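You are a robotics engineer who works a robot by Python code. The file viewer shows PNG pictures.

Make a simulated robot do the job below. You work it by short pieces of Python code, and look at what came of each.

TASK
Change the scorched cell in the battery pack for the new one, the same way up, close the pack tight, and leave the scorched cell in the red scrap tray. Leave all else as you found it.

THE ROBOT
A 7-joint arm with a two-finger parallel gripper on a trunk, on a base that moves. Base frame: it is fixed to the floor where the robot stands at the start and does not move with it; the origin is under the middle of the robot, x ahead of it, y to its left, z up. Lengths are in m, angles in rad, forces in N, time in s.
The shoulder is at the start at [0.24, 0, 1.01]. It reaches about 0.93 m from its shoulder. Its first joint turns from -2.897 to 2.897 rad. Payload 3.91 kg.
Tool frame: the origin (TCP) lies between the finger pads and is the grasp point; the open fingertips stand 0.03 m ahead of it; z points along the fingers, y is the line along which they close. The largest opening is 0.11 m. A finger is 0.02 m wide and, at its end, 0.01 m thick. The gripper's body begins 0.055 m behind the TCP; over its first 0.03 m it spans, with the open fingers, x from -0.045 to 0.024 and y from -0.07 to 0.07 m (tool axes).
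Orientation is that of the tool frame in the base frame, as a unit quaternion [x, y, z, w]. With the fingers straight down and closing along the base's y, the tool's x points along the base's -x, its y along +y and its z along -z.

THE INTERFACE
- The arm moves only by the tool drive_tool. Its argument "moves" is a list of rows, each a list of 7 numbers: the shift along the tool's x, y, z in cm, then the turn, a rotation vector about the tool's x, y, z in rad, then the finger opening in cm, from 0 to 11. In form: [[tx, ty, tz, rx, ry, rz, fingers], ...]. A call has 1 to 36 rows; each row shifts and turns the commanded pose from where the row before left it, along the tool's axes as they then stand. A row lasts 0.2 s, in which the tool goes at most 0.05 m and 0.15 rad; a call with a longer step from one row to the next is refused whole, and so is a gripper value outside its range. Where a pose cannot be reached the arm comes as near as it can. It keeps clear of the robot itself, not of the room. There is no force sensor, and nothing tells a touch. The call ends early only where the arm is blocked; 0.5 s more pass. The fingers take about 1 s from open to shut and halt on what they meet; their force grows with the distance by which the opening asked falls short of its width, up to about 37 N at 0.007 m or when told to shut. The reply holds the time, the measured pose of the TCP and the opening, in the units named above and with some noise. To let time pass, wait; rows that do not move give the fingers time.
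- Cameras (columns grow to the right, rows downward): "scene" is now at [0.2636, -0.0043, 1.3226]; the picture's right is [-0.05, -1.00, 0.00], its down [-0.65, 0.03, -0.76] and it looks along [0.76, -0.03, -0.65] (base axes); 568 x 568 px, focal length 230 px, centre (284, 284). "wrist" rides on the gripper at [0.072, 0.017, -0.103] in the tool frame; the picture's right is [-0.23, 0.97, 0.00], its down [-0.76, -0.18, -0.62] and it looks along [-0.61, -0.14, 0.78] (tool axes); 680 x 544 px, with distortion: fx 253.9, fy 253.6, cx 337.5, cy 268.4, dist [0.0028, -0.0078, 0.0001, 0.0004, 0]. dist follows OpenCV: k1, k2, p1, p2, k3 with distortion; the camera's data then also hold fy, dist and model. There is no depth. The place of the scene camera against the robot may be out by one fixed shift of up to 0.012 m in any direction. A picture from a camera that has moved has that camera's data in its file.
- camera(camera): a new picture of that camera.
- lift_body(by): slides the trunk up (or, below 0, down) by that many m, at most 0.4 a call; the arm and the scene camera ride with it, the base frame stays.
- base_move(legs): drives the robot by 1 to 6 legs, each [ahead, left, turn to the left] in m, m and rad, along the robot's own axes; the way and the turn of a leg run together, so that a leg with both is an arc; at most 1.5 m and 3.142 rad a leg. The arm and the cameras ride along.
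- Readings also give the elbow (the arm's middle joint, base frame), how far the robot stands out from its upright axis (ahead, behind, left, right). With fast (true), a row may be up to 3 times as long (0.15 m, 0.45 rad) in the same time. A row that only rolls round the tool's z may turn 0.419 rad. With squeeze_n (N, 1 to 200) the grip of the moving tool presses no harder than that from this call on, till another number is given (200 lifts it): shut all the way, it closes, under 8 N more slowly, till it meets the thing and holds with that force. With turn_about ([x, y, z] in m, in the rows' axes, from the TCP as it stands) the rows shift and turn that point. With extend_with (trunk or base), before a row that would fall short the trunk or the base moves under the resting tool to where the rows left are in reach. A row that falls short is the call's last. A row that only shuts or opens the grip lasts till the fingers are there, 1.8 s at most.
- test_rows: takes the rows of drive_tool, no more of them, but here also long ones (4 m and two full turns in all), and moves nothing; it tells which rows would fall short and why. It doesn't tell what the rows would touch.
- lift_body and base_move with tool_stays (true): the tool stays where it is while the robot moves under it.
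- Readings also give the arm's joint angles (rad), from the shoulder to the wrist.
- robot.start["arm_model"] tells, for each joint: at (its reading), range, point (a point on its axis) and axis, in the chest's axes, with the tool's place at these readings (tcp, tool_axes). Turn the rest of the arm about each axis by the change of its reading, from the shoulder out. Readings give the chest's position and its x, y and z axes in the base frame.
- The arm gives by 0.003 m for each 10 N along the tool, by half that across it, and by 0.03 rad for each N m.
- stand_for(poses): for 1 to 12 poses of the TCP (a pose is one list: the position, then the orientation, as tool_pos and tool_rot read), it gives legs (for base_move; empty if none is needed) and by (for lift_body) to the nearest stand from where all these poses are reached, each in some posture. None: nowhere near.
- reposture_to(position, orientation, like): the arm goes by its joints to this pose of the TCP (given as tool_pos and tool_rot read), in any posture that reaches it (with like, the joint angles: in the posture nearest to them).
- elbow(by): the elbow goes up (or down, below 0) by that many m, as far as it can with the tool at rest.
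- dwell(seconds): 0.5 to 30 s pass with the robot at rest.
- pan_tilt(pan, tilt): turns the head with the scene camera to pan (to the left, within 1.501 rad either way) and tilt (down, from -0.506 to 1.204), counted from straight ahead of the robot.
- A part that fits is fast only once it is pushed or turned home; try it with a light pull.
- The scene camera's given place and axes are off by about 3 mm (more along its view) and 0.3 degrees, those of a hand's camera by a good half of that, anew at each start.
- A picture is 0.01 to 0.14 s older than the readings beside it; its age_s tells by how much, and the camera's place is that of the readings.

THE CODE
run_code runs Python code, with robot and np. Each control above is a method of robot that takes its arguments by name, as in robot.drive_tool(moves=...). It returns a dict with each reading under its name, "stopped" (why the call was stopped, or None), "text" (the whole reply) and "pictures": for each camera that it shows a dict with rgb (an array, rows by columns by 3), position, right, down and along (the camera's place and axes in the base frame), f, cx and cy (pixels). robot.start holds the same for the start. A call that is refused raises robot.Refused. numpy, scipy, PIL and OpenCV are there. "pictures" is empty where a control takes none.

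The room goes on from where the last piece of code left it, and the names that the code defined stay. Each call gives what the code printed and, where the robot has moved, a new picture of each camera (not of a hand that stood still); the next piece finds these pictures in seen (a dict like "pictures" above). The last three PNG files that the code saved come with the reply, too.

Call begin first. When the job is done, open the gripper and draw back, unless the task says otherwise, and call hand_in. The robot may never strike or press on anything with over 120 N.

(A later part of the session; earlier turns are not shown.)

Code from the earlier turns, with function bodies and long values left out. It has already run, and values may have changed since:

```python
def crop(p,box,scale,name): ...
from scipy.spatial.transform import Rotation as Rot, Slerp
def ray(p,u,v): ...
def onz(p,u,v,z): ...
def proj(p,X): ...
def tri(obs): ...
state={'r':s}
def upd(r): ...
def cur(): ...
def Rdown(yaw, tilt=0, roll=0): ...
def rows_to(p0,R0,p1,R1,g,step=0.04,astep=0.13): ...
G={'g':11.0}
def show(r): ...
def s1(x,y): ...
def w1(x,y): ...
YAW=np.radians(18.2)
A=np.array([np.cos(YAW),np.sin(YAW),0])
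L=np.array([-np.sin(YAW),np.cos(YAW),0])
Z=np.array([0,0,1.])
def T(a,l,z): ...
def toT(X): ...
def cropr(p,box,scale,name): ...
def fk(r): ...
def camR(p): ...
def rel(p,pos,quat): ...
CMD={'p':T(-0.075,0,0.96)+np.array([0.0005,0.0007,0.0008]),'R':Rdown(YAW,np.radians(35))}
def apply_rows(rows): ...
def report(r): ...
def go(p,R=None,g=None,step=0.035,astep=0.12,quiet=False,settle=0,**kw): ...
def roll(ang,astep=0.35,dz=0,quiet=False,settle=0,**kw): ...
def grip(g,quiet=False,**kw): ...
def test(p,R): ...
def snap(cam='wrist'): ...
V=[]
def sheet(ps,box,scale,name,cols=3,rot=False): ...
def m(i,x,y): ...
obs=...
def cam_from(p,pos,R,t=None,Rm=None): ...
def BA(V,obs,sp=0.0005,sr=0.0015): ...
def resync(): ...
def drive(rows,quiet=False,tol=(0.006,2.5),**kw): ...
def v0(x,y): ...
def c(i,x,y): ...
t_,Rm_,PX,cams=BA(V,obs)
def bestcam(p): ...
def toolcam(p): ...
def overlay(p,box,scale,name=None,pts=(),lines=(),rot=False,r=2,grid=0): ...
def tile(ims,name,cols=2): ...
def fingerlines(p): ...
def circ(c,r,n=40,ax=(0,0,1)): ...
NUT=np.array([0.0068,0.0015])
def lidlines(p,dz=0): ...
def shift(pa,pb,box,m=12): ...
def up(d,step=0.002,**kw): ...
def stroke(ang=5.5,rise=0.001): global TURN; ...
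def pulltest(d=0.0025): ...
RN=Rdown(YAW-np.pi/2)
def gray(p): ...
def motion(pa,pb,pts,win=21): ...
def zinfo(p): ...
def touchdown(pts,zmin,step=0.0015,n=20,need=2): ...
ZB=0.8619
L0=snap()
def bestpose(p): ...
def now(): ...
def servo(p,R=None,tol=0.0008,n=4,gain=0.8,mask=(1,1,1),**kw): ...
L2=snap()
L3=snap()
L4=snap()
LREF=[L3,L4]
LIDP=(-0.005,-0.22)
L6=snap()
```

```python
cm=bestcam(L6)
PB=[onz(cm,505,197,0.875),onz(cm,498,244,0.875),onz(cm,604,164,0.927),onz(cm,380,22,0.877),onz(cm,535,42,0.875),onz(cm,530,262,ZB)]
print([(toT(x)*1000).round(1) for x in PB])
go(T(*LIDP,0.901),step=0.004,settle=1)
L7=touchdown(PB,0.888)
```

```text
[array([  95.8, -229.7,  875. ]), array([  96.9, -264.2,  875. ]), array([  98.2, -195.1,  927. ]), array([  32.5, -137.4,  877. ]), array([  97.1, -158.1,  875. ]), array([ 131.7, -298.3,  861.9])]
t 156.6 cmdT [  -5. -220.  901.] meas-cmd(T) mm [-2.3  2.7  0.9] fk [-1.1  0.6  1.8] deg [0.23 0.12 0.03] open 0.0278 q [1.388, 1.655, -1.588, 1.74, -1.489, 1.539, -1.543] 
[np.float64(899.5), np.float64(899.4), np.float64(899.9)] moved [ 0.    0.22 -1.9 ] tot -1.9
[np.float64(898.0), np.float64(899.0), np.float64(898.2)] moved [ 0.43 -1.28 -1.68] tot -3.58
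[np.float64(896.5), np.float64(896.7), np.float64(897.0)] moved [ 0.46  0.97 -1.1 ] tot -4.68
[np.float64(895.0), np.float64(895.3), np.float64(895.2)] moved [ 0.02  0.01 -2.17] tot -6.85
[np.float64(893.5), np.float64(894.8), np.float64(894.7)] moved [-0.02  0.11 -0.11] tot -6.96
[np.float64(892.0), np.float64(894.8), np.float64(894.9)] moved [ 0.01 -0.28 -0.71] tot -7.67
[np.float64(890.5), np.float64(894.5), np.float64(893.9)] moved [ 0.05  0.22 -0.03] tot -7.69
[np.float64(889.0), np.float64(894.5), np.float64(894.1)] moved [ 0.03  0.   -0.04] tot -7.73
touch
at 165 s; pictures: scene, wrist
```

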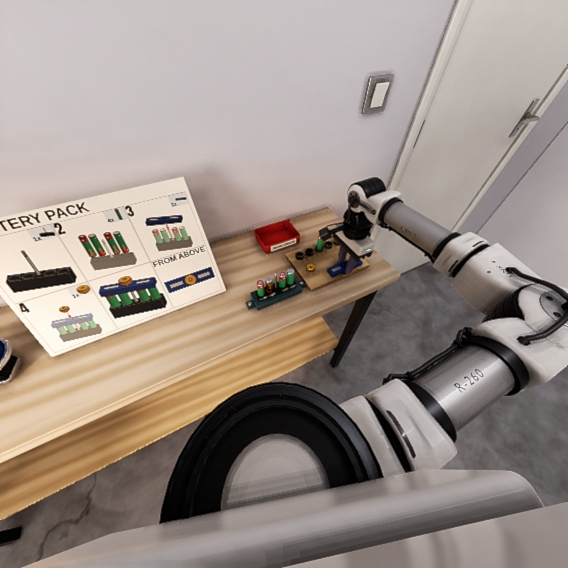

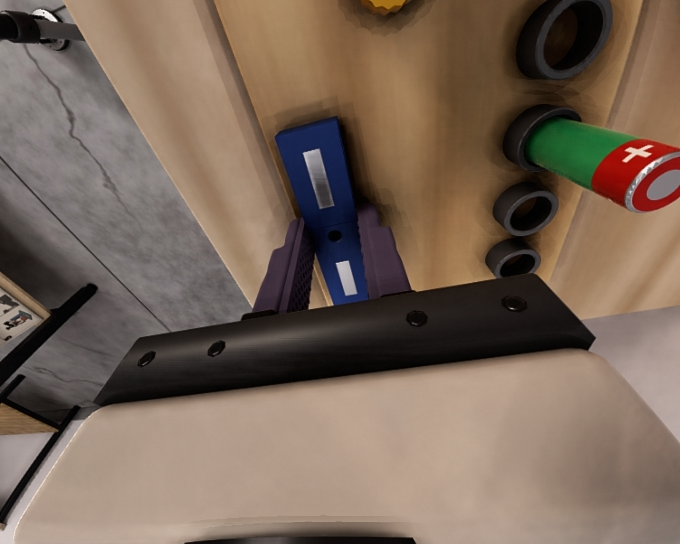

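```python
up(0.005,quiet=True,settle=1)
grip(3.2,quiet=True);grip(4.4,quiet=True)
L8=snap()
up(0.03,step=0.008,quiet=True)
go(T(*LIDP,1.0),quiet=True,settle=1);L9=snap()
go(T(0.0068,0.02,1.0),g=7,settle=1,step=0.025);K0=snap()
go(T(-0.02,0.01,1.0),Rdown(YAW-0.35),settle=1,step=0.025);K1=snap()
go(T(-0.01,0.0,0.99),Rdown(YAW-np.pi+0.2),settle=1,step=0.025);K2=snap()
crop(K0,(250,60,420,290),4.5,'a.png');cropr(K1,(230,130,450,290),5.5,'b.png');crop(K2,(230,90,450,270),5.5,'c.png')
```

```text
t 173.7 cmdT [   6.8   20.  1000. ] meas-cmd(T) mm [-0.7  0.8 -0.2] fk [-0.1  1.   0.4] deg [0.07 0.09 0.03] open 0.0697 q [1.192, 1.859, -1.382, 2.149, -1.227, 1.564, -0.908] 
t 177.0 cmdT [ -20.   10. 1000.] meas-cmd(T) mm [-0.7 -0.2  0.4] fk [0.4 0.1 0. ] deg [ 0.   -0.    0.02] open 0.0697 q [1.239, 1.698, -1.285, 2.211, -1.295, 1.721, -2.1] 
t 182.3 cmdT [-10.  -0. 990.] meas-cmd(T) mm [-1.5 -0.1 -0.5] fk [-0.8  0.3  0.1] deg [0.11 0.03 0.25] open 0.0697 q [1.279, 1.899, -1.422, 2.183, -1.218, 1.497, 0.391]
at 183 s; pictures: scene, wrist, a.png, b.png, c.png
```

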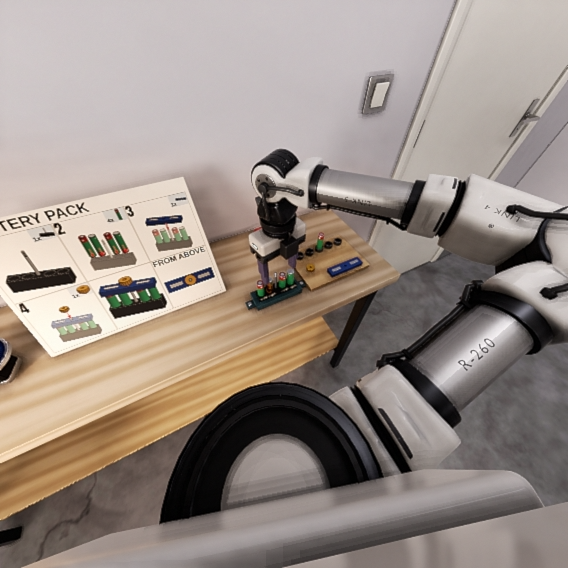

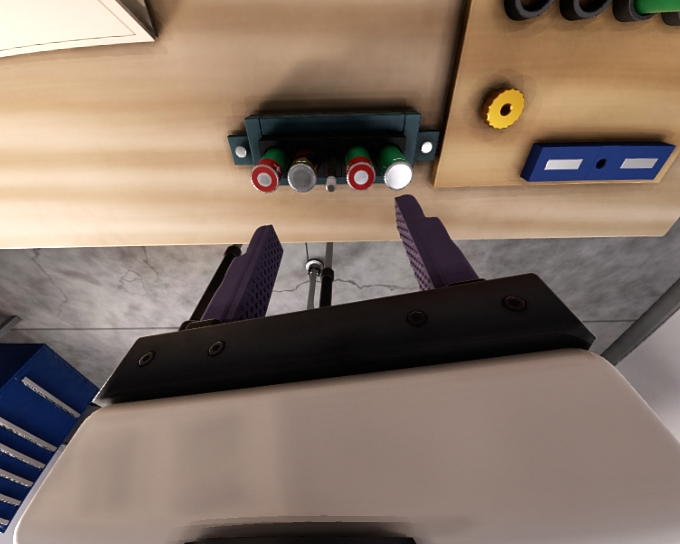

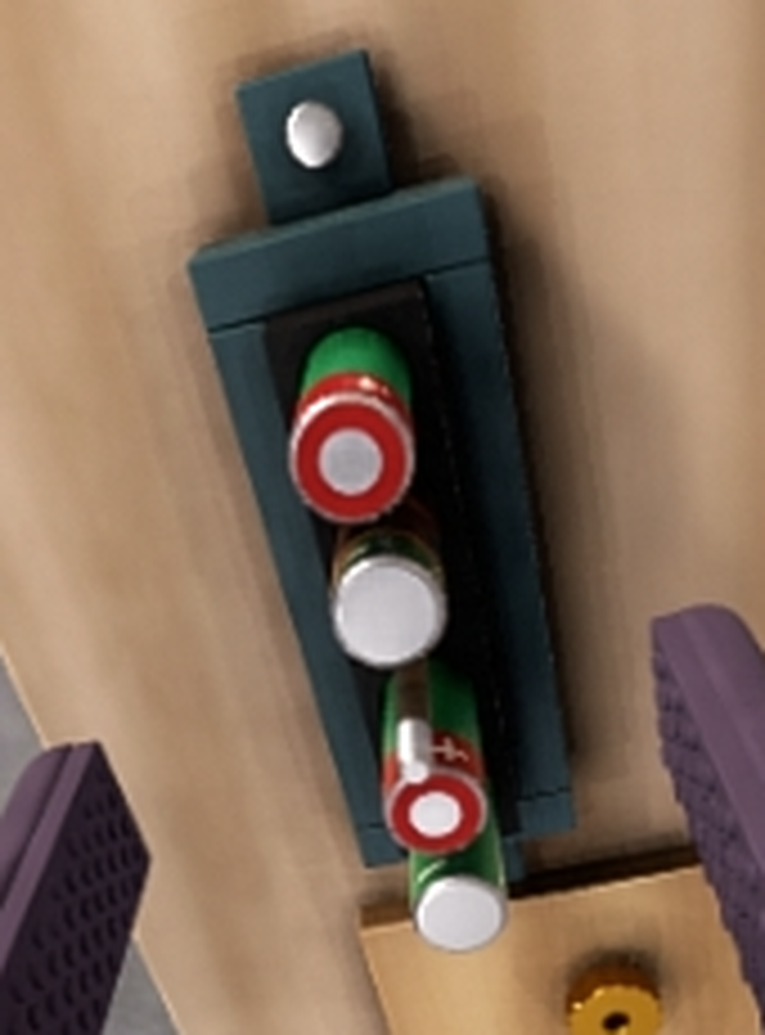

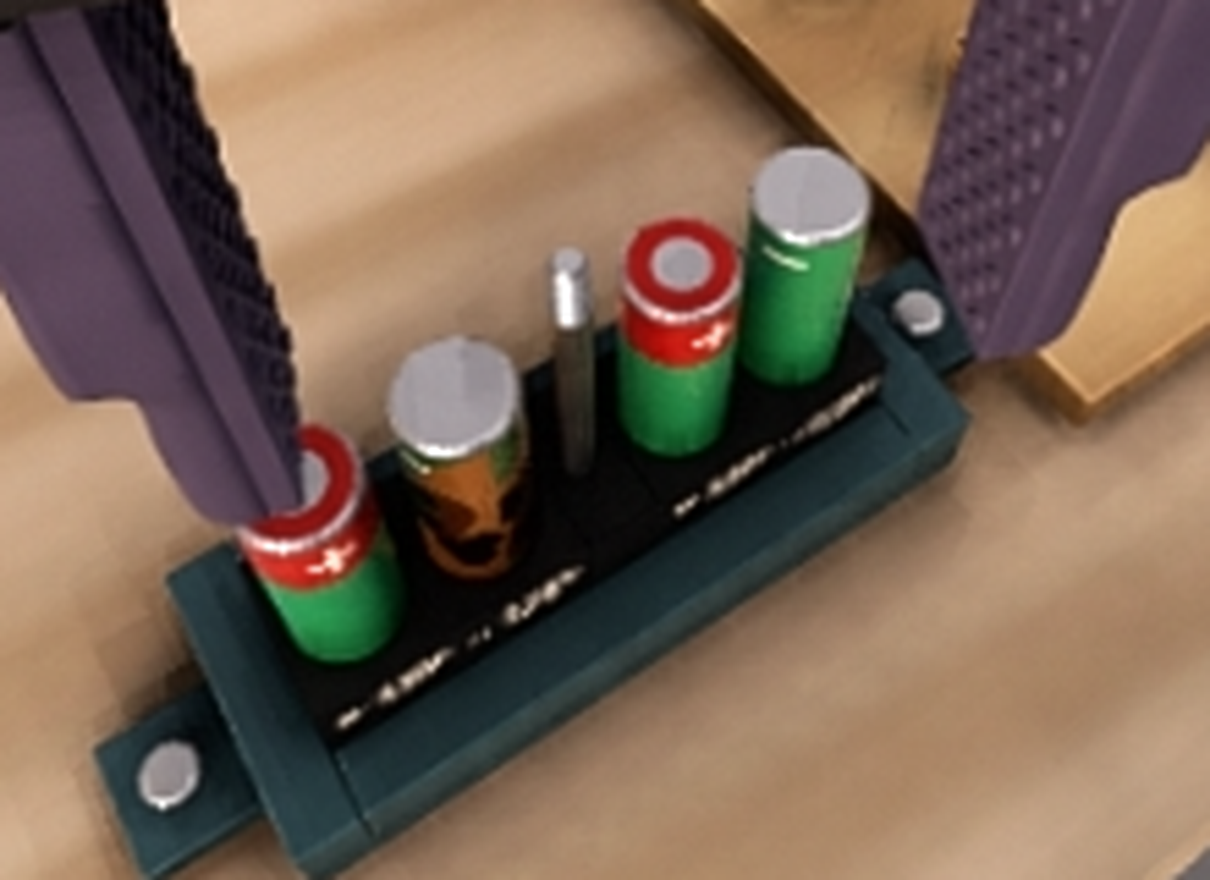

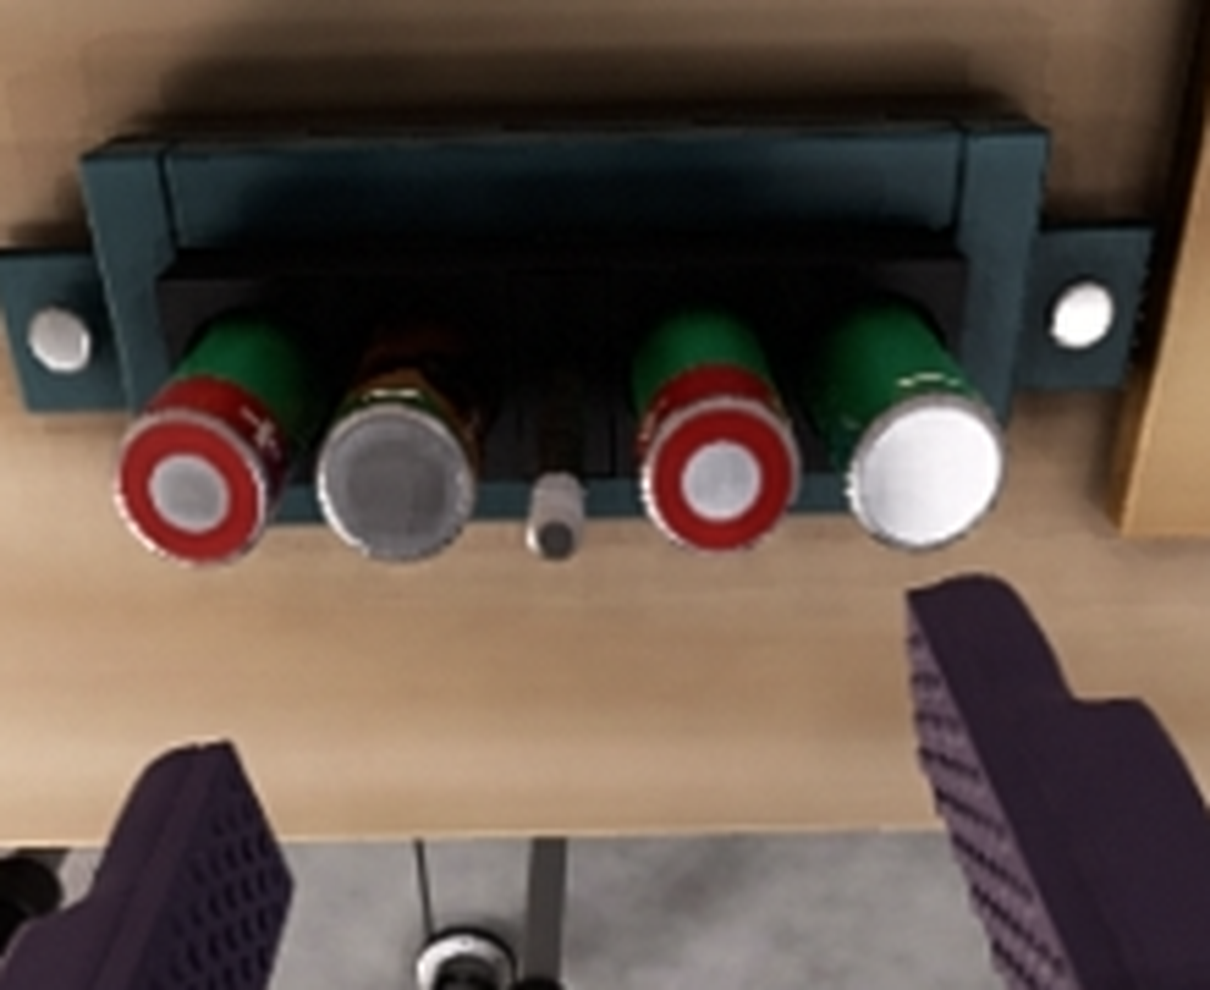

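```python
V+= [K0,K1,K2]   #10,11,12
k0=lambda x,y:(10,250+x/4.5-0.5,60+y/4.5-0.5)
k1=lambda x,y:(11,450-x/5.5-0.5,290-y/5.5-0.5)
k2=lambda x,y:(12,230+x/5.5-0.5,90+y/5.5-0.5)
obs['boltL']+=[k0(314,134),k1(169,773),k2(60,340)]
obs['boltR']+=[k1(918,311),k2(1083,315)]
obs['c1']=[k0(351,462),k2(189,493)]
obs['c2']=[k0(388,613),k1(455,394),k2(396,488)]
obs['c3']=[k0(434,814),k1(681,265),k2(720,481)]
obs['c4']=[k0(460,915),k1(810,189),k2(926,475)]
obs['stud']=[k0(415,772),k1(568,260),k2(555,540)]
obs['hFL']=[k0(267,325),k1(322,717)]
obs['hBL']=[k0(423,283),k2(160,279)]
t_,Rm_,PX2,cams=BA(V,obs,sp=0.0006)
```

```text
mount d [-0.9739  0.6933 -0.5787 -4.6931 -1.3098  2.2442] sd [0.4542 0.3738 1.2864 1.3982 1.6793 2.2037]
pose d [[ 0.1 -0.2 -0.4 -0.   0.5  0.4]
 [ 0.3  0.1 -0.1  0.4 -0.5  0. ]
 [ 0.6 -0.4 -0.3  0.4 -0.2 -1.8]
 [-0.2  0.4 -0.1  0.1 -0.4  0. ]
 [ 0.5 -0.5  1.4  0.1  0.1 -0.4]
 [ 0.2  0.1 -0.1 -0.4 -0.1 -0.4]
 [-0.5  0.7  0.5  0.5  0.8 -0.2]
 [-0.1  0.1  0.4 -0.2 -0.6  0.5]
 [ 0.3  0.1 -0.2  0.1 -0.5  0.4]
 [-0.2  0.1 -0.  -0.3  0.1  0.2]
 [-0.5 -0.9 -0.2 -0.9  0.5  0.6]
 [-0.7  0.1 -0.  -0.1  0.6  0.2]
 [ 0.1  0.2 -0.2  0.4 -0.2 -0.3]]
nut [  7.    1.4 948.8] sd [0.2 0.2 1.2] [(-0.0, 0.1), (-0.0, 0.3), (0.5, -0.2), (0.0, -0.1), (-0.3, 0.3), (0.2, 0.0), (-0.3, -0.1), (-0.4, -0.5)]
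boltL [  7.4  81.3 858.4] sd [0.3 0.4 1.1] [(0.1, 0.1), (0.6, -0.2), (0.3, 0.0), (0.3, 0.1), (-0.2, -0.3), (-0.4, 0.0), (0.3, 0.1)]
boltR [  6.5 -78.1 858.3] sd [0.3 0.3 1.1] [(0.1, 0.3), (-0.2, 0.3), (0.1, -0.2), (-0.3, 0.1), (-0.2, -0.1), (-0.2, 0.3), (0.0, 0.1), (-0.1, 0.1), (-0.3, -0.0)]
lidBL [ 21.   56.3 933.5] sd [0.3 0.3 1.1] [(-0.1, -0.1), (0.2, 0.5), (-0.8, -0.0), (-0.4, 0.3), (0.0, -0.1), (-1.0, -0.2), (0.2, -0.2)]
lidBR [ 20.4 -53.4 933.5] sd [0.3 0.3 1.2] [(-0.0, -0.3), (-0.4, -0.1), (0.9, -0.6), (-0.4, -0.8), (-0.2, 0.1), (0.9, 0.0), (-0.0, -0.7), (0.6, -0.5)]
lidFL [ -6.6  56.  933.7] sd [0.3 0.3 1.1] [(0.3, -0.1), (-0.0, 0.3), (-0.2, -0.0), (0.2, -0.4), (0.6, 0.3), (-0.5, -0.1)]
lidFR [ -6.9 -53.6 933.5] sd [0.3 0.3 1.1] [(-0.1, -0.9), (-0.3, 0.0), (0.1, 0.3), (0.4, 1.3), (-0.2, 0.1), (0.8, 2.2), (-0.4, 0.3)]
cell [  96.1 -193.8  927.2] sd [0.9 0.7 1.5] [(-0.2, 0.3), (0.1, -0.2), (0.1, 0.1), (0.0, 0.0)]
ring1 [  96.3 -122.5  875.2] sd [0.6 0.5 1.4] [(0.1, 0.4), (0.2, 0.1), (-0.2, -0.3), (0.1, -0.3)]
ring2 [  96.5 -158.3  874.7] sd [0.9 0.6 2. ] [(0.1, -0.0), (-0.1, 0.1), (0.0, -0.1)]
ring4 [  95.5 -228.2  875.9] sd [2.  1.5 3.4] [(0.1, 0.2), (-0.2, -0.1)]
ring5 [  94.9 -262.5  878.4] sd [1.4 1.5 2.6] [(-0.0, 0.1), (0.0, -0.0)]
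brdFL [-27.6 -90.2 859.2] sd [0.4 0.4 2. ] [(0.1, 0.0), (-0.1, -0.1)]
brdFR [ -26.9 -293.1  867.6] sd [1.  2.9 3.8] [(0.1, 0.0), (-0.1, -0.1)]
brdBL [130.  -89.9 864.8] sd [1.1 0.6 2.7] [(-0.0, 0.1), (0.0, -0.1)]
brdBR [ 131.5 -299.7  859. ] sd [2.1 2.  3.2] [(0.1, -0.3), (-0.1, 0.3)]
c1 [  7.   45.1 929.9] sd [0.4 0.4 1.4] [(0.2, -0.1), (0.1, 0.2)]
c2 [  6.6  21.2 928.6] sd [0.3 0.3 1.3] [(-0.2, -0.1), (-0.1, 0.2), (0.0, -0.1)]
c3 [  6.3 -16.8 929.1] sd [0.3 0.4 1.3] [(0.1, -0.3), (-0.1, 0.1), (0.1, 0.2)]
c4 [  6.4 -40.7 929.2] sd [0.3 0.4 1.3] [(0.2, 0.2), (0.1, -0.3), (0.0, 0.0)]
stud [  6.5   2.1 946.5] sd [0.3 0.3 1.3] [(-0.1, -0.2), (-0.0, 0.1), (0.1, 0.0)]
hFL [ -6.1  57.  880.8] sd [0.5 0.5 1.8] [(0.5, 0.7), (0.5, -0.7)]
hBL [ 20.8  57.6 881.1] sd [0.5 0.4 1.7] [(-0.9, 0.4), (-0.3, -0.7)]
at 183 s; pictures: none, as the robot has not moved
```

```python
crop(V[9],(280,160,460,310),6,'a.png')
crop(L0,(480,120,680,330),5,'b.png')
crop(V[6],(90,190,260,330),6,'c.png')
```

```text
at 183 s; pictures: a.png, b.png, c.png
```

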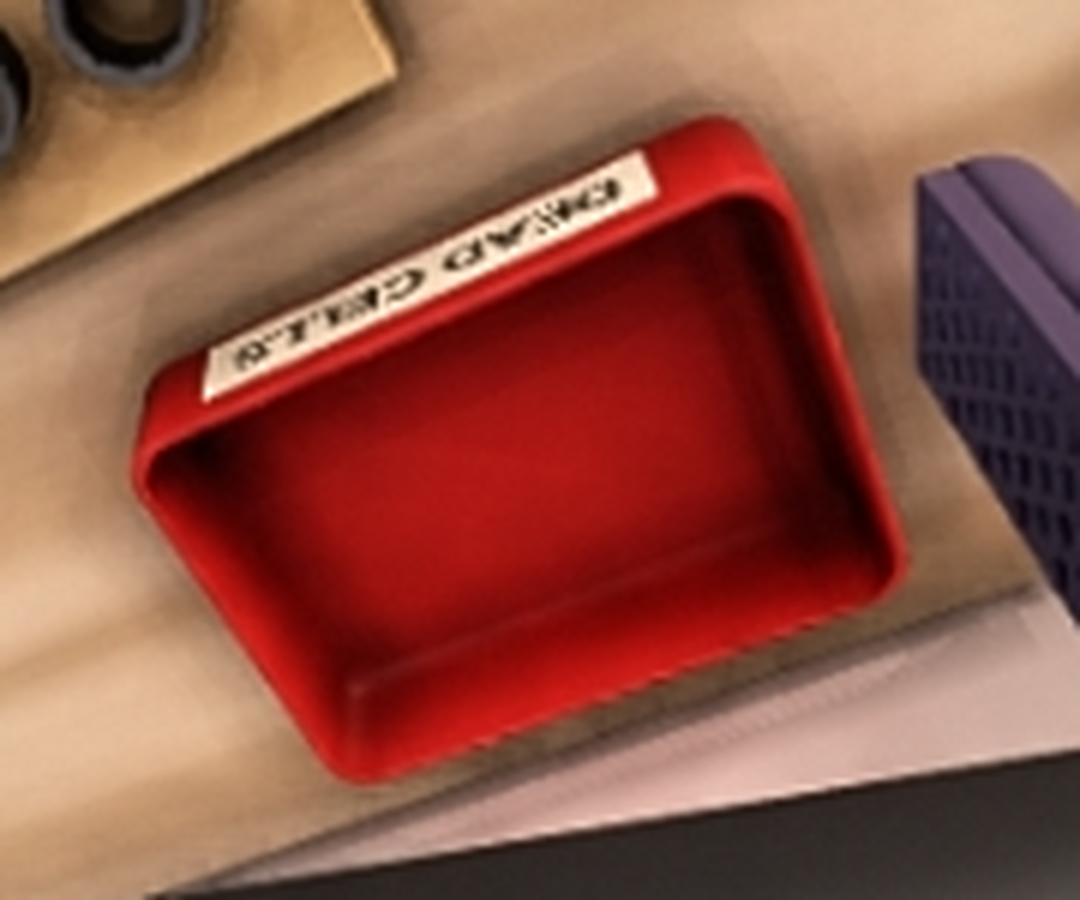

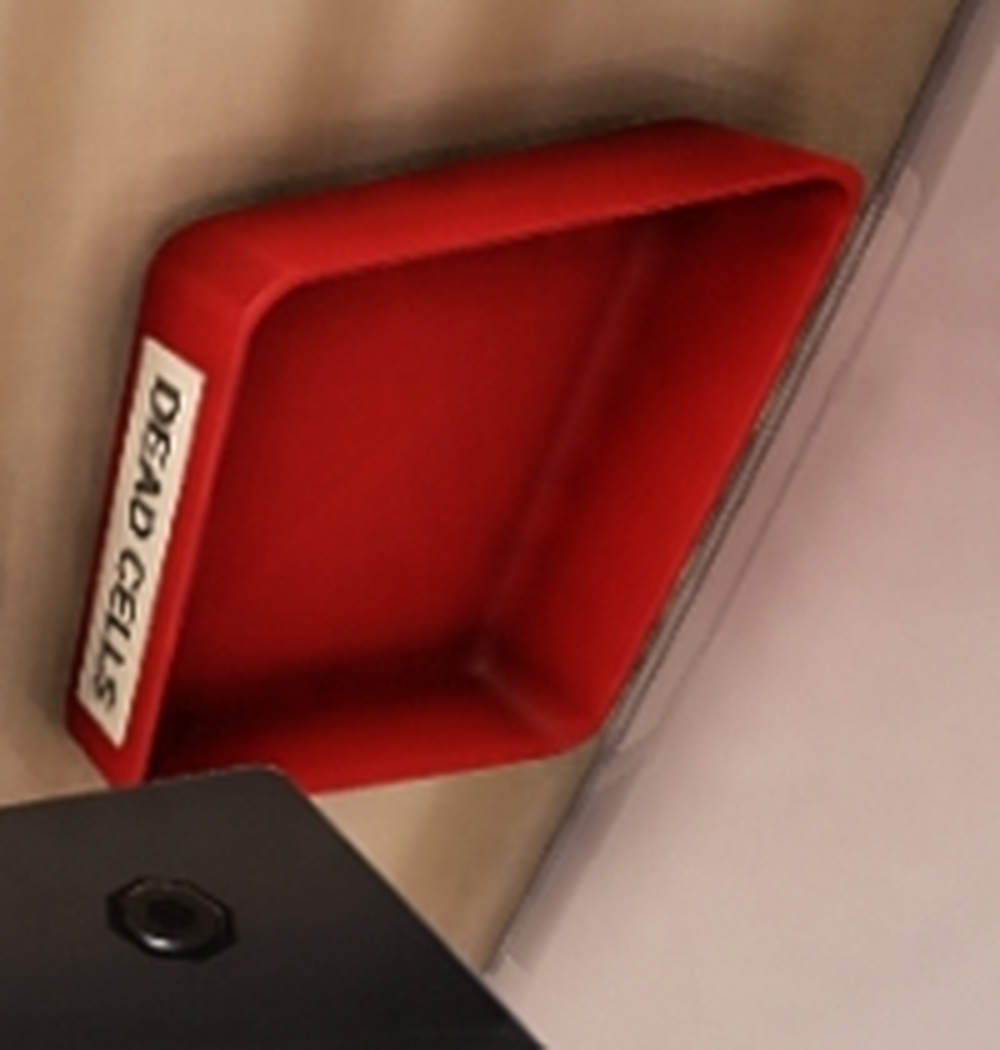

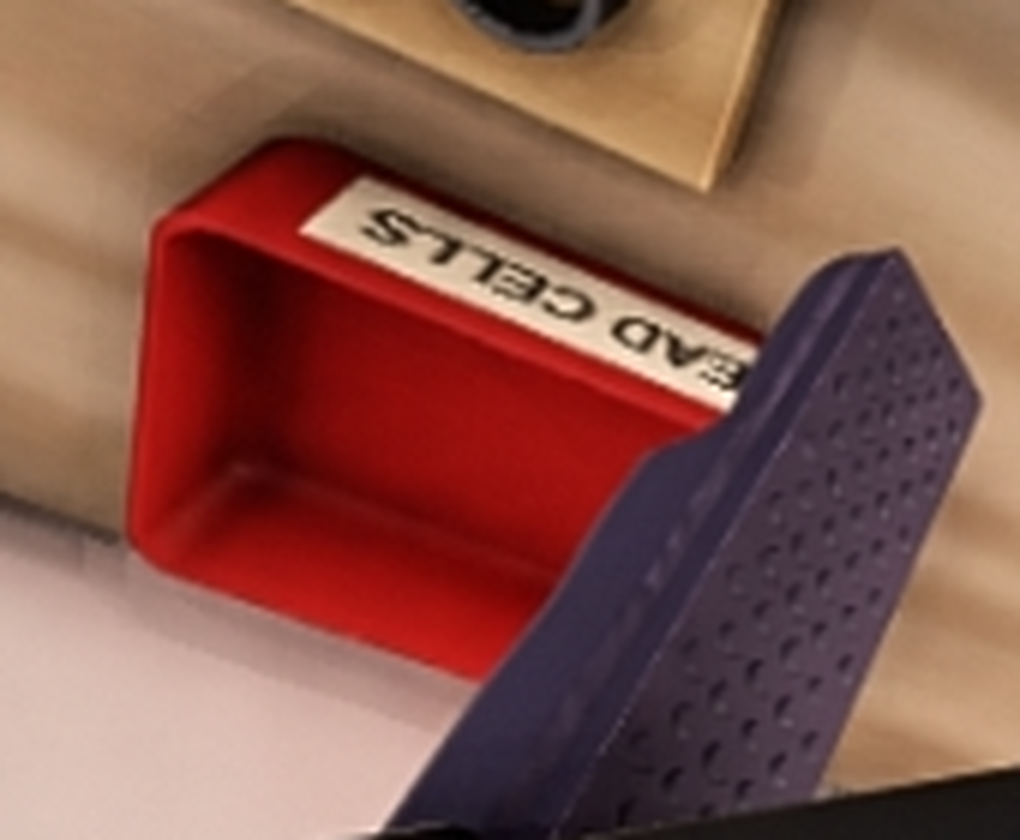

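```python
ca=lambda x,y:(cams[9],280+x/6-0.5,160+y/6-0.5)
cb=lambda x,y:(bestcam(L0),480+x/5-0.5,120+y/5-0.5)
cc=lambda x,y:(cams[6],90+x/6-0.5,190+y/6-0.5)
for n,o in [('FL',[ca(765,193),cb(268,293)]),('BL',[ca(897,585),cb(850,172)]),('BR',[ca(350,780),cb(585,742),cc(138,552)]),('FR',[ca(142,470),cc(168,225)]),('floorBR',[ca(355,690),cb(478,665),cc(238,470)]),('labelTR',[ca(203,403),cb(119,746),cc(298,232)]),('labelBR',[ca(210,350),cb(77,700),cc(360,177)])]:
    X,e=tri(o);print(n,(toT(X)*1000).round(1),e)
for o in [ca(230,875),ca(1030,585),cb(960,0),cb(490,965),cc(0,495)]: print((toT(onz(*o,0.852))*1000).round())
```

```text
FL [170.3 -40.7 882.8] [array([-0., -0.]), array([ 0., -0.])]
BL [263.7 -41.2 881.8] [array([0.2, 0.2]), array([-0.6,  0.1])]
BR [ 261.3 -164.7  883.5] [array([0.5, 0.9]), array([-2.1, -0.1]), array([0.1, 0.2])]
FR [ 167.  -162.   886.9] [array([-0.2,  0.1]), array([0.3, 0.1])]
floorBR [ 256.9 -160.9  857.7] [array([0.4, 0.4]), array([-0.6,  0.3]), array([ 0.2, -0.3])]
labelTR [ 163.9 -146.6  878.9] [array([0.5, 0.1]), array([-0. ,  0.2]), array([-0.1, -0.4])]
labelBR [ 162.4 -145.9  861.2] [array([0.2, 0.3]), array([-0.5, -0. ]), array([-0.1,  0.1])]
[ 303. -222.  852.]
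[303. -12. 852.]
[304. -27. 852.]
[ 303. -287.  852.]
[ 302. -210.  852.]
at 183 s; pictures: none, as the robot has not moved
```

```python
C2=np.array([0.0066,0.0212]);ZC=0.929
go(T(*C2,0.99),RN,g=3.6,step=0.02,quiet=True)
go(T(*C2,0.965),step=0.01,settle=1,quiet=True)
servo(T(*C2,0.965))
K3=snap()
go(CMD['p']-0.024*Z,step=0.006,settle=1)
servo(T(*C2,0.941))
K4=snap()
def celllines(p): 
    cm=bestcam(p);return [proj(cm,circ(PX2[k],0.009)) for k in ('c1','c2','c3','c4')]
tile([overlay(p,(260,110,410,290),4.5,lines=celllines(p)+fingerlines(p),pts=proj(toolcam(p),[[0,0,bestpose(p)[0][2]-ZC]])) for p in (K3,K4)],'a.png')
```

```text
servo: at [  6.1  21.1 965.4] cmd [  7.   20.4 965.2] after 1
t 189.9 cmdT [  7.   20.4 941.2] meas-cmd(T) mm [-0.8 -1.1 -0.4] fk [-1.  -0.1 -0.4] deg [0.07 0.09 0.19] open 0.0357 q [1.171, 1.696, -1.466, 2.192, -1.407, 1.583, -0.866] 
servo: at [  5.8  21.4 940.6] cmd [  7.5  21.3 941.3] after 1
at 192 s; pictures: scene, wrist, a.png
```

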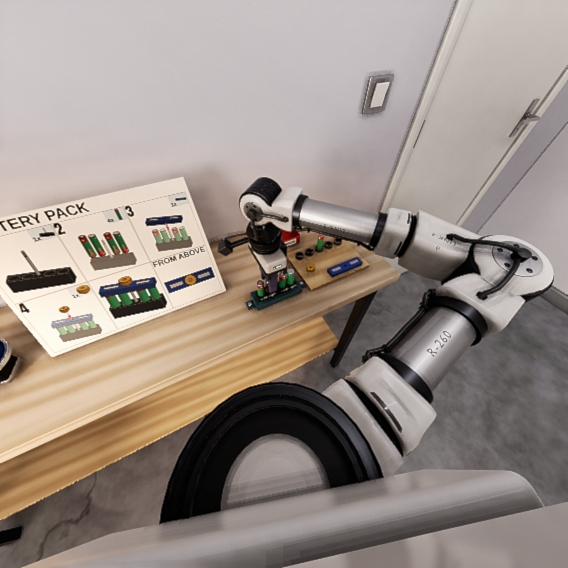

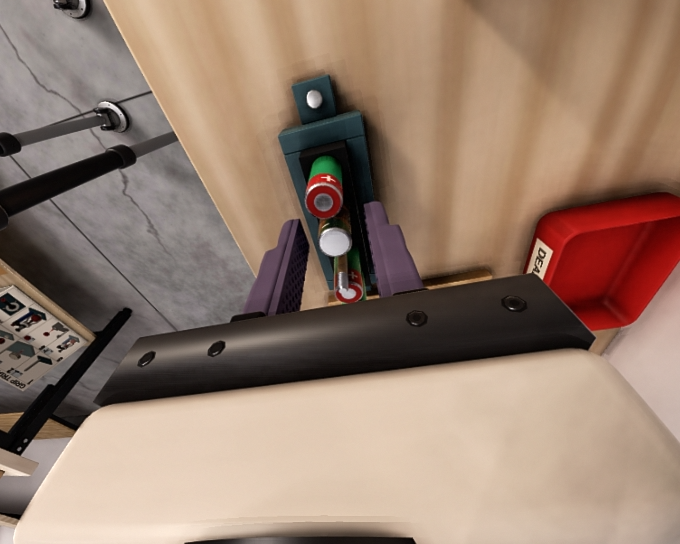

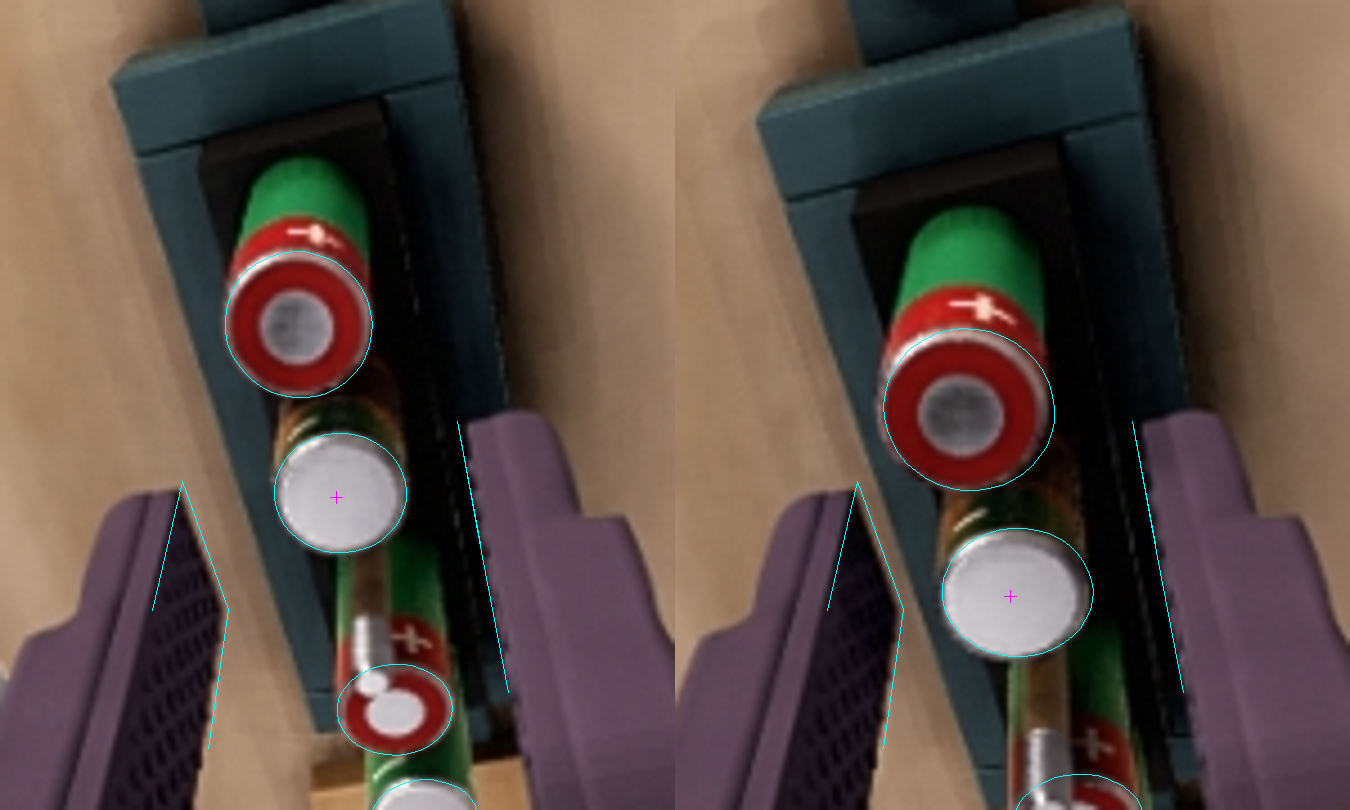

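```python
grip(0)
CREF=[snap()]
for d in (0.004,0.004):
    up(d,quiet=True,settle=1);CREF.append(snap())
    print('c1',shift(CREF[0],CREF[-1],(308,185,342,218)),'c2',shift(CREF[0],CREF[-1],(322,225,350,258)),'bolt',shift(CREF[0],CREF[-1],(302,88,326,112)))
tile([overlay(p,(260,110,410,290),3.2,lines=celllines(p)) for p in CREF],'a.png',cols=3)
```

```text
t 192.9 cmdT [  7.5  21.3 941.3] meas-cmd(T) mm [-2.5  0.4 -1.1] fk [-0.9 -0.2 -0.4] deg [0.07 0.09 0.19] open 0.0164 q [1.168, 1.696, -1.466, 2.19, -1.405, 1.583, -0.862] 
c1 [ 1.54 -2.97  0.94] c2 [ 0.03 -0.02  1.  ] bolt [ 1.28 -0.68  0.98]
c1 [ 1.31 -5.08  0.92] c2 [ 0.06 -0.03  0.99] bolt [ 1.76 -0.98  0.99]
at 196 s; pictures: scene, wrist, a.png
```

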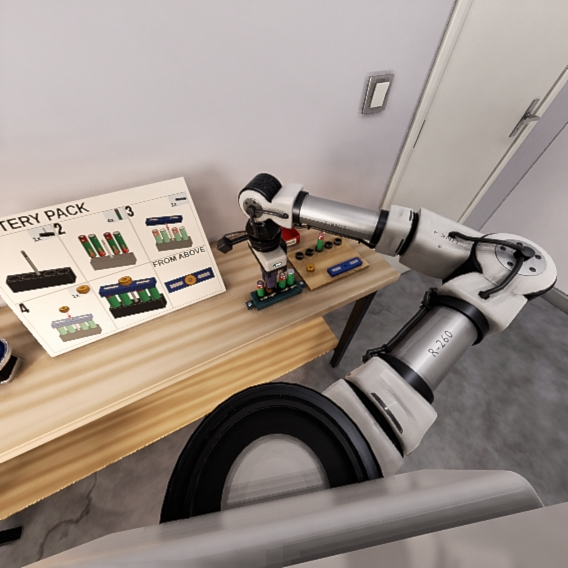

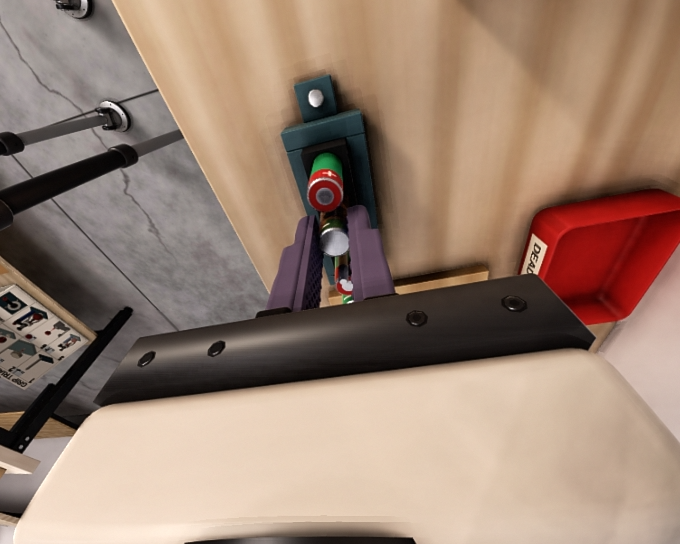

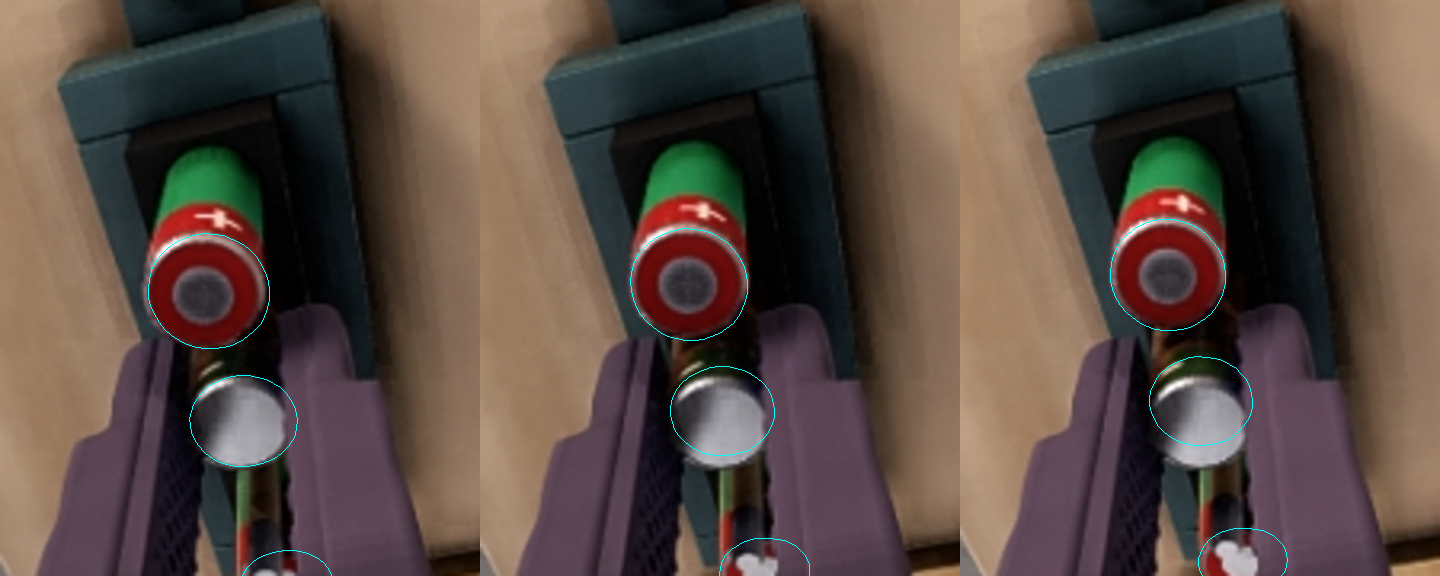

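```python
for d in (0.005,0.005,0.005,0.007):
    up(d,quiet=True,settle=1);CREF.append(snap())
up(0.02,step=0.004,quiet=True)
go(T(*C2,1.05),step=0.012,settle=1)
K5=snap()
print([zinfo(p) for p in CREF])
def testpath(ws):
    p,R=CMD['p'],CMD['R'];rows=[]
    for p1,R1 in ws:
        rr=rows_to(p,R,p1,R1,G['g'],step=0.3,astep=0.8);rows+=rr;p,R=np.array(p1),R1
    print(len(rows),robot.test_rows(moves=rows)['text'])
d2r=np.radians
for yaw,nm in ((YAW-np.pi/2,'camL'),(YAW-0.15,'camFront'),(YAW-np.pi,'camBack')):
  for t in (50,-50):
    print(nm,t,end=': ')
    testpath([(T(0.05,-0.19,1.0),Rdown(yaw)),(T(0.096,-0.19,0.98),Rdown(yaw,d2r(t))),(T(0.096,-0.19,0.91),Rdown(yaw,d2r(t))),(T(0.05,-0.19,0.89),Rdown(yaw,d2r(t)))])
overlay(K5,(260,110,410,290),5,'a.png',lines=celllines(K5))
```

```text
t 205.2 cmdT [   6.6   21.2 1050. ] meas-cmd(T) mm [-2.5 -0.7 -0.9] fk [-2.2 -0.7  0.7] deg [0.07 0.09 0.19] open 0.0164 q [1.168, 1.824, -1.237, 2.094, -1.18, 1.721, -0.894] 
[[np.float64(941.3), np.float64(940.2), np.float64(940.9)], [np.float64(945.3), np.float64(945.4), np.float64(945.2)], [np.float64(949.3), np.float64(947.1), np.float64(948.4)], [np.float64(954.3), np.float64(954.6), np.float64(954.3)], [np.float64(959.3), np.float64(959.4), np.float64(958.8)], [np.float64(964.3), np.float64(963.8), np.float64(964.5)], [np.float64(971.3), np.float64(971.1), np.float64(970.9)]]
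camL 50: 5 every row is in reach
camL -50: 5 every row is in reach
camFront 50: 6 every row is in reach
camFront -50: 6 would fall short: row 4, 5, 6 (row 4: joint 6, 7 at its end (1 is at the shoulder); short by 0.026 m and 0.454 rad; another posture of the arm reaches the last pose; with extend_with the robot looks for a place from which the rows are in reach)
camBack 50: 6 would fall short: row 4, 5 (row 4: joint 3, 6 at its end (1 is at the shoulder); short by 0.006 m and 0.087 rad; another posture of the arm reaches the last pose; with extend_with the robot looks for a place from which the rows are in reach)
camBack -50: 6 every row is in reach
at 206 s; pictures: scene, wrist, a.png
```

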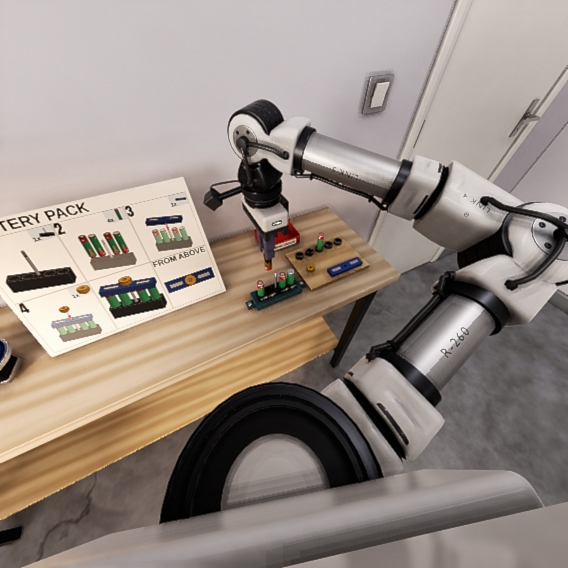

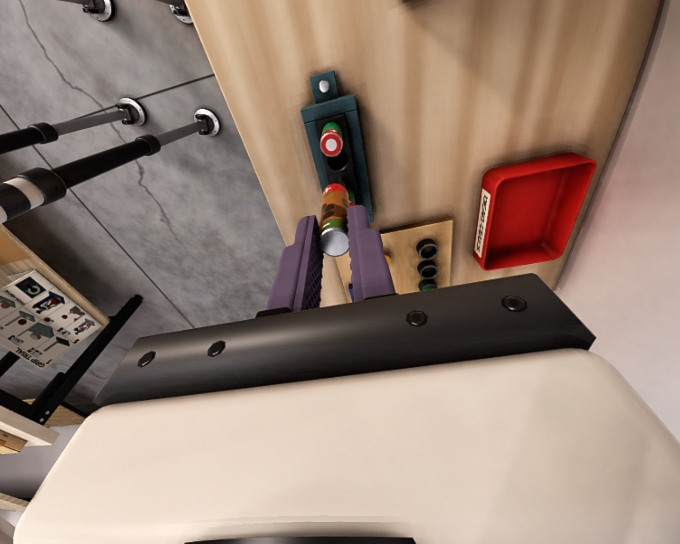

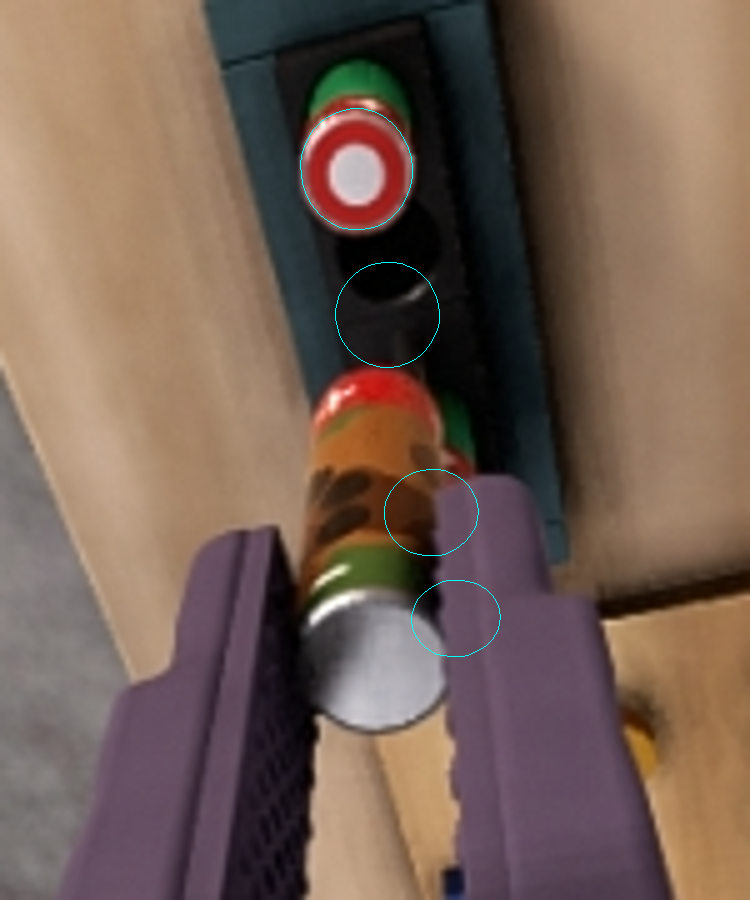

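```python
R1=np.array([0.0963,-0.1225]);ZR=0.875
go(T(*R1,1.05),step=0.02,quiet=True)
go(T(*R1,0.975),step=0.012,settle=1,quiet=True)
servo(T(*R1,0.975))
Q0=snap()
go(CMD['p']-0.017*Z,step=0.005,settle=1,quiet=True)
servo(T(*R1,0.958))
Q1=snap()
def ringlines(p,c,cm=None):
    cm=cm or bestcam(p);return [(proj(cm,circ(T(*c,ZR),r)),'cyan') for r in (0.0098,0.0125)]
def heldlines(p,z0=0.012,x=0,y=0):
    tc=toolcam(p);return [(proj(tc,circ([x,y,z],0.009)),'yellow') for z in (z0,z0+0.065)]
tile([overlay(p,(290,150,380,270),7.5,lines=ringlines(p,R1)+heldlines(p)) for p in (Q0,Q1)],'a.png')
```

```text
servo: at [  96.7 -122.4  975.3] cmd [  96.4 -122.2  975.6] after 3
servo: at [  96.  -121.8  958.5] cmd [  97.2 -121.8  959.3] after 1
at 217 s; pictures: scene, wrist, a.png
```

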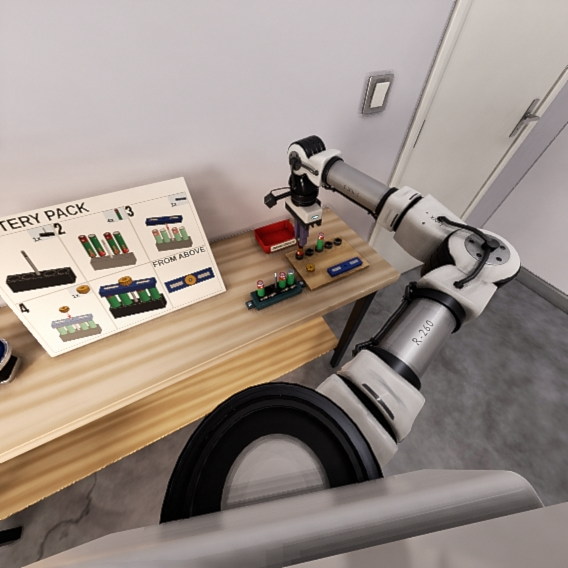

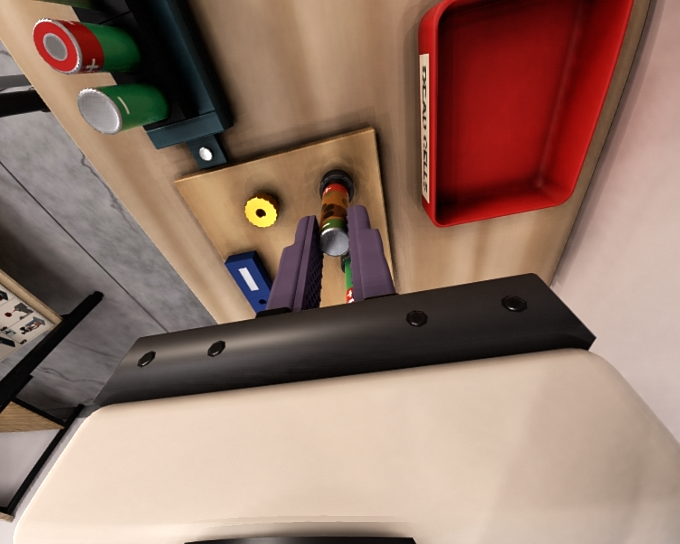

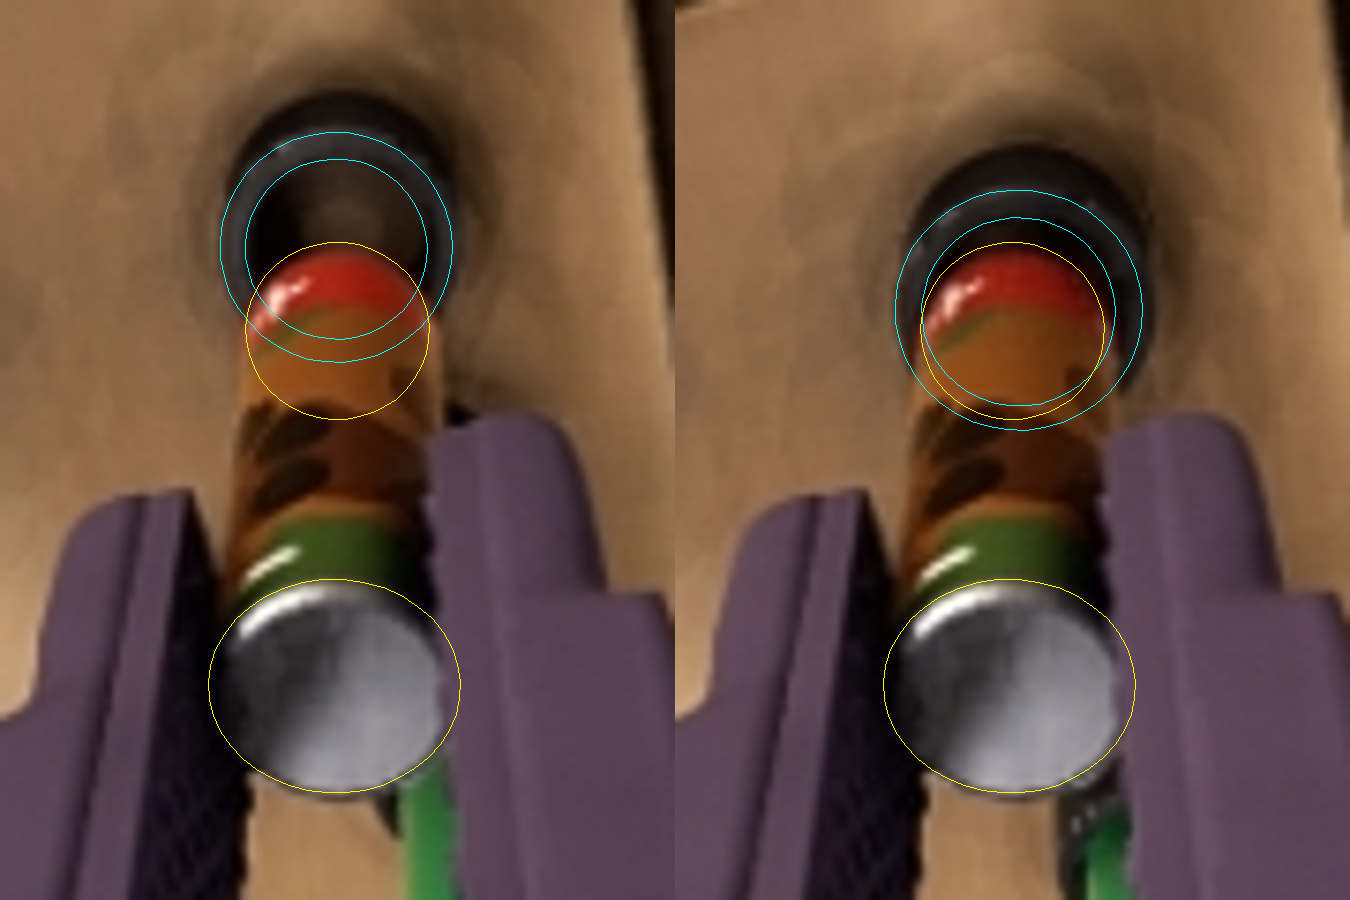

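```python
go(CMD['p']+0.0011*A-0.0004*L-0.003*Z,step=0.002,settle=1)
Q2=snap()
cm=bestcam(Q2)
def pts_for(p,cands):
    uv=proj(bestcam(p),np.array(cands));out=[]
    for X,(u,v) in zip(cands,uv):
        if 15<u<665 and 15<v<(330-0.16*(u-140)-25) and not (255<u<410 and v>190): out.append(X)
    return out
FEAT=[PX2['boltR'],PX2['boltL'],PX2['c1'],PX2['c3'],PX2['c4'],PX2['stud'],T(-0.0262,-0.0898,ZB),T(0.1318,-0.0896,ZB),T(0.035,-0.125,0.877),T(0.1639,-0.1466,0.879),T(0.1639,-0.06,0.879),T(0.2613,-0.1647,0.883),T(0.170,-0.041,0.883),T(0.167,-0.162,0.883),T(0.2637,-0.041,0.883),T(0.0965,-0.1582,ZR),T(0.096,-0.229,ZR),T(0.0963,-0.2645,ZR),T(-0.0268,-0.299,ZB),T(0.1318,-0.299,ZB)]
PB=pts_for(Q2,FEAT);print(len(PB))
Q3=touchdown(PB,0.949,step=0.002)
tile([overlay(p,(290,150,380,270),7.5,lines=ringlines(p,R1)+heldlines(p)) for p in (Q2,Q3)],'a.png')
```

```text
t 217.8 cmdT [  98.3 -122.2  956.3] meas-cmd(T) mm [-1.4  2.  -1.2] fk [-0.8  1.3  0.1] deg [0.07 0.09 0.28] open 0.0164 q [1.079, 1.676, -1.48, 1.655, -1.457, 1.653, -1.309] 
11
[np.float64(954.3), np.float64(953.8), np.float64(953.4)] moved [ 0.17 -1.59 -0.95] tot -0.95
[np.float64(952.3), np.float64(952.1), np.float64(952.3)] moved [-0.3   0.21 -0.9 ] tot -1.84
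[np.float64(950.3), np.float64(949.6), np.float64(950.3)] moved [ 1.38  0.01 -0.81] tot -2.66
at 222 s; pictures: scene, wrist, a.png
```

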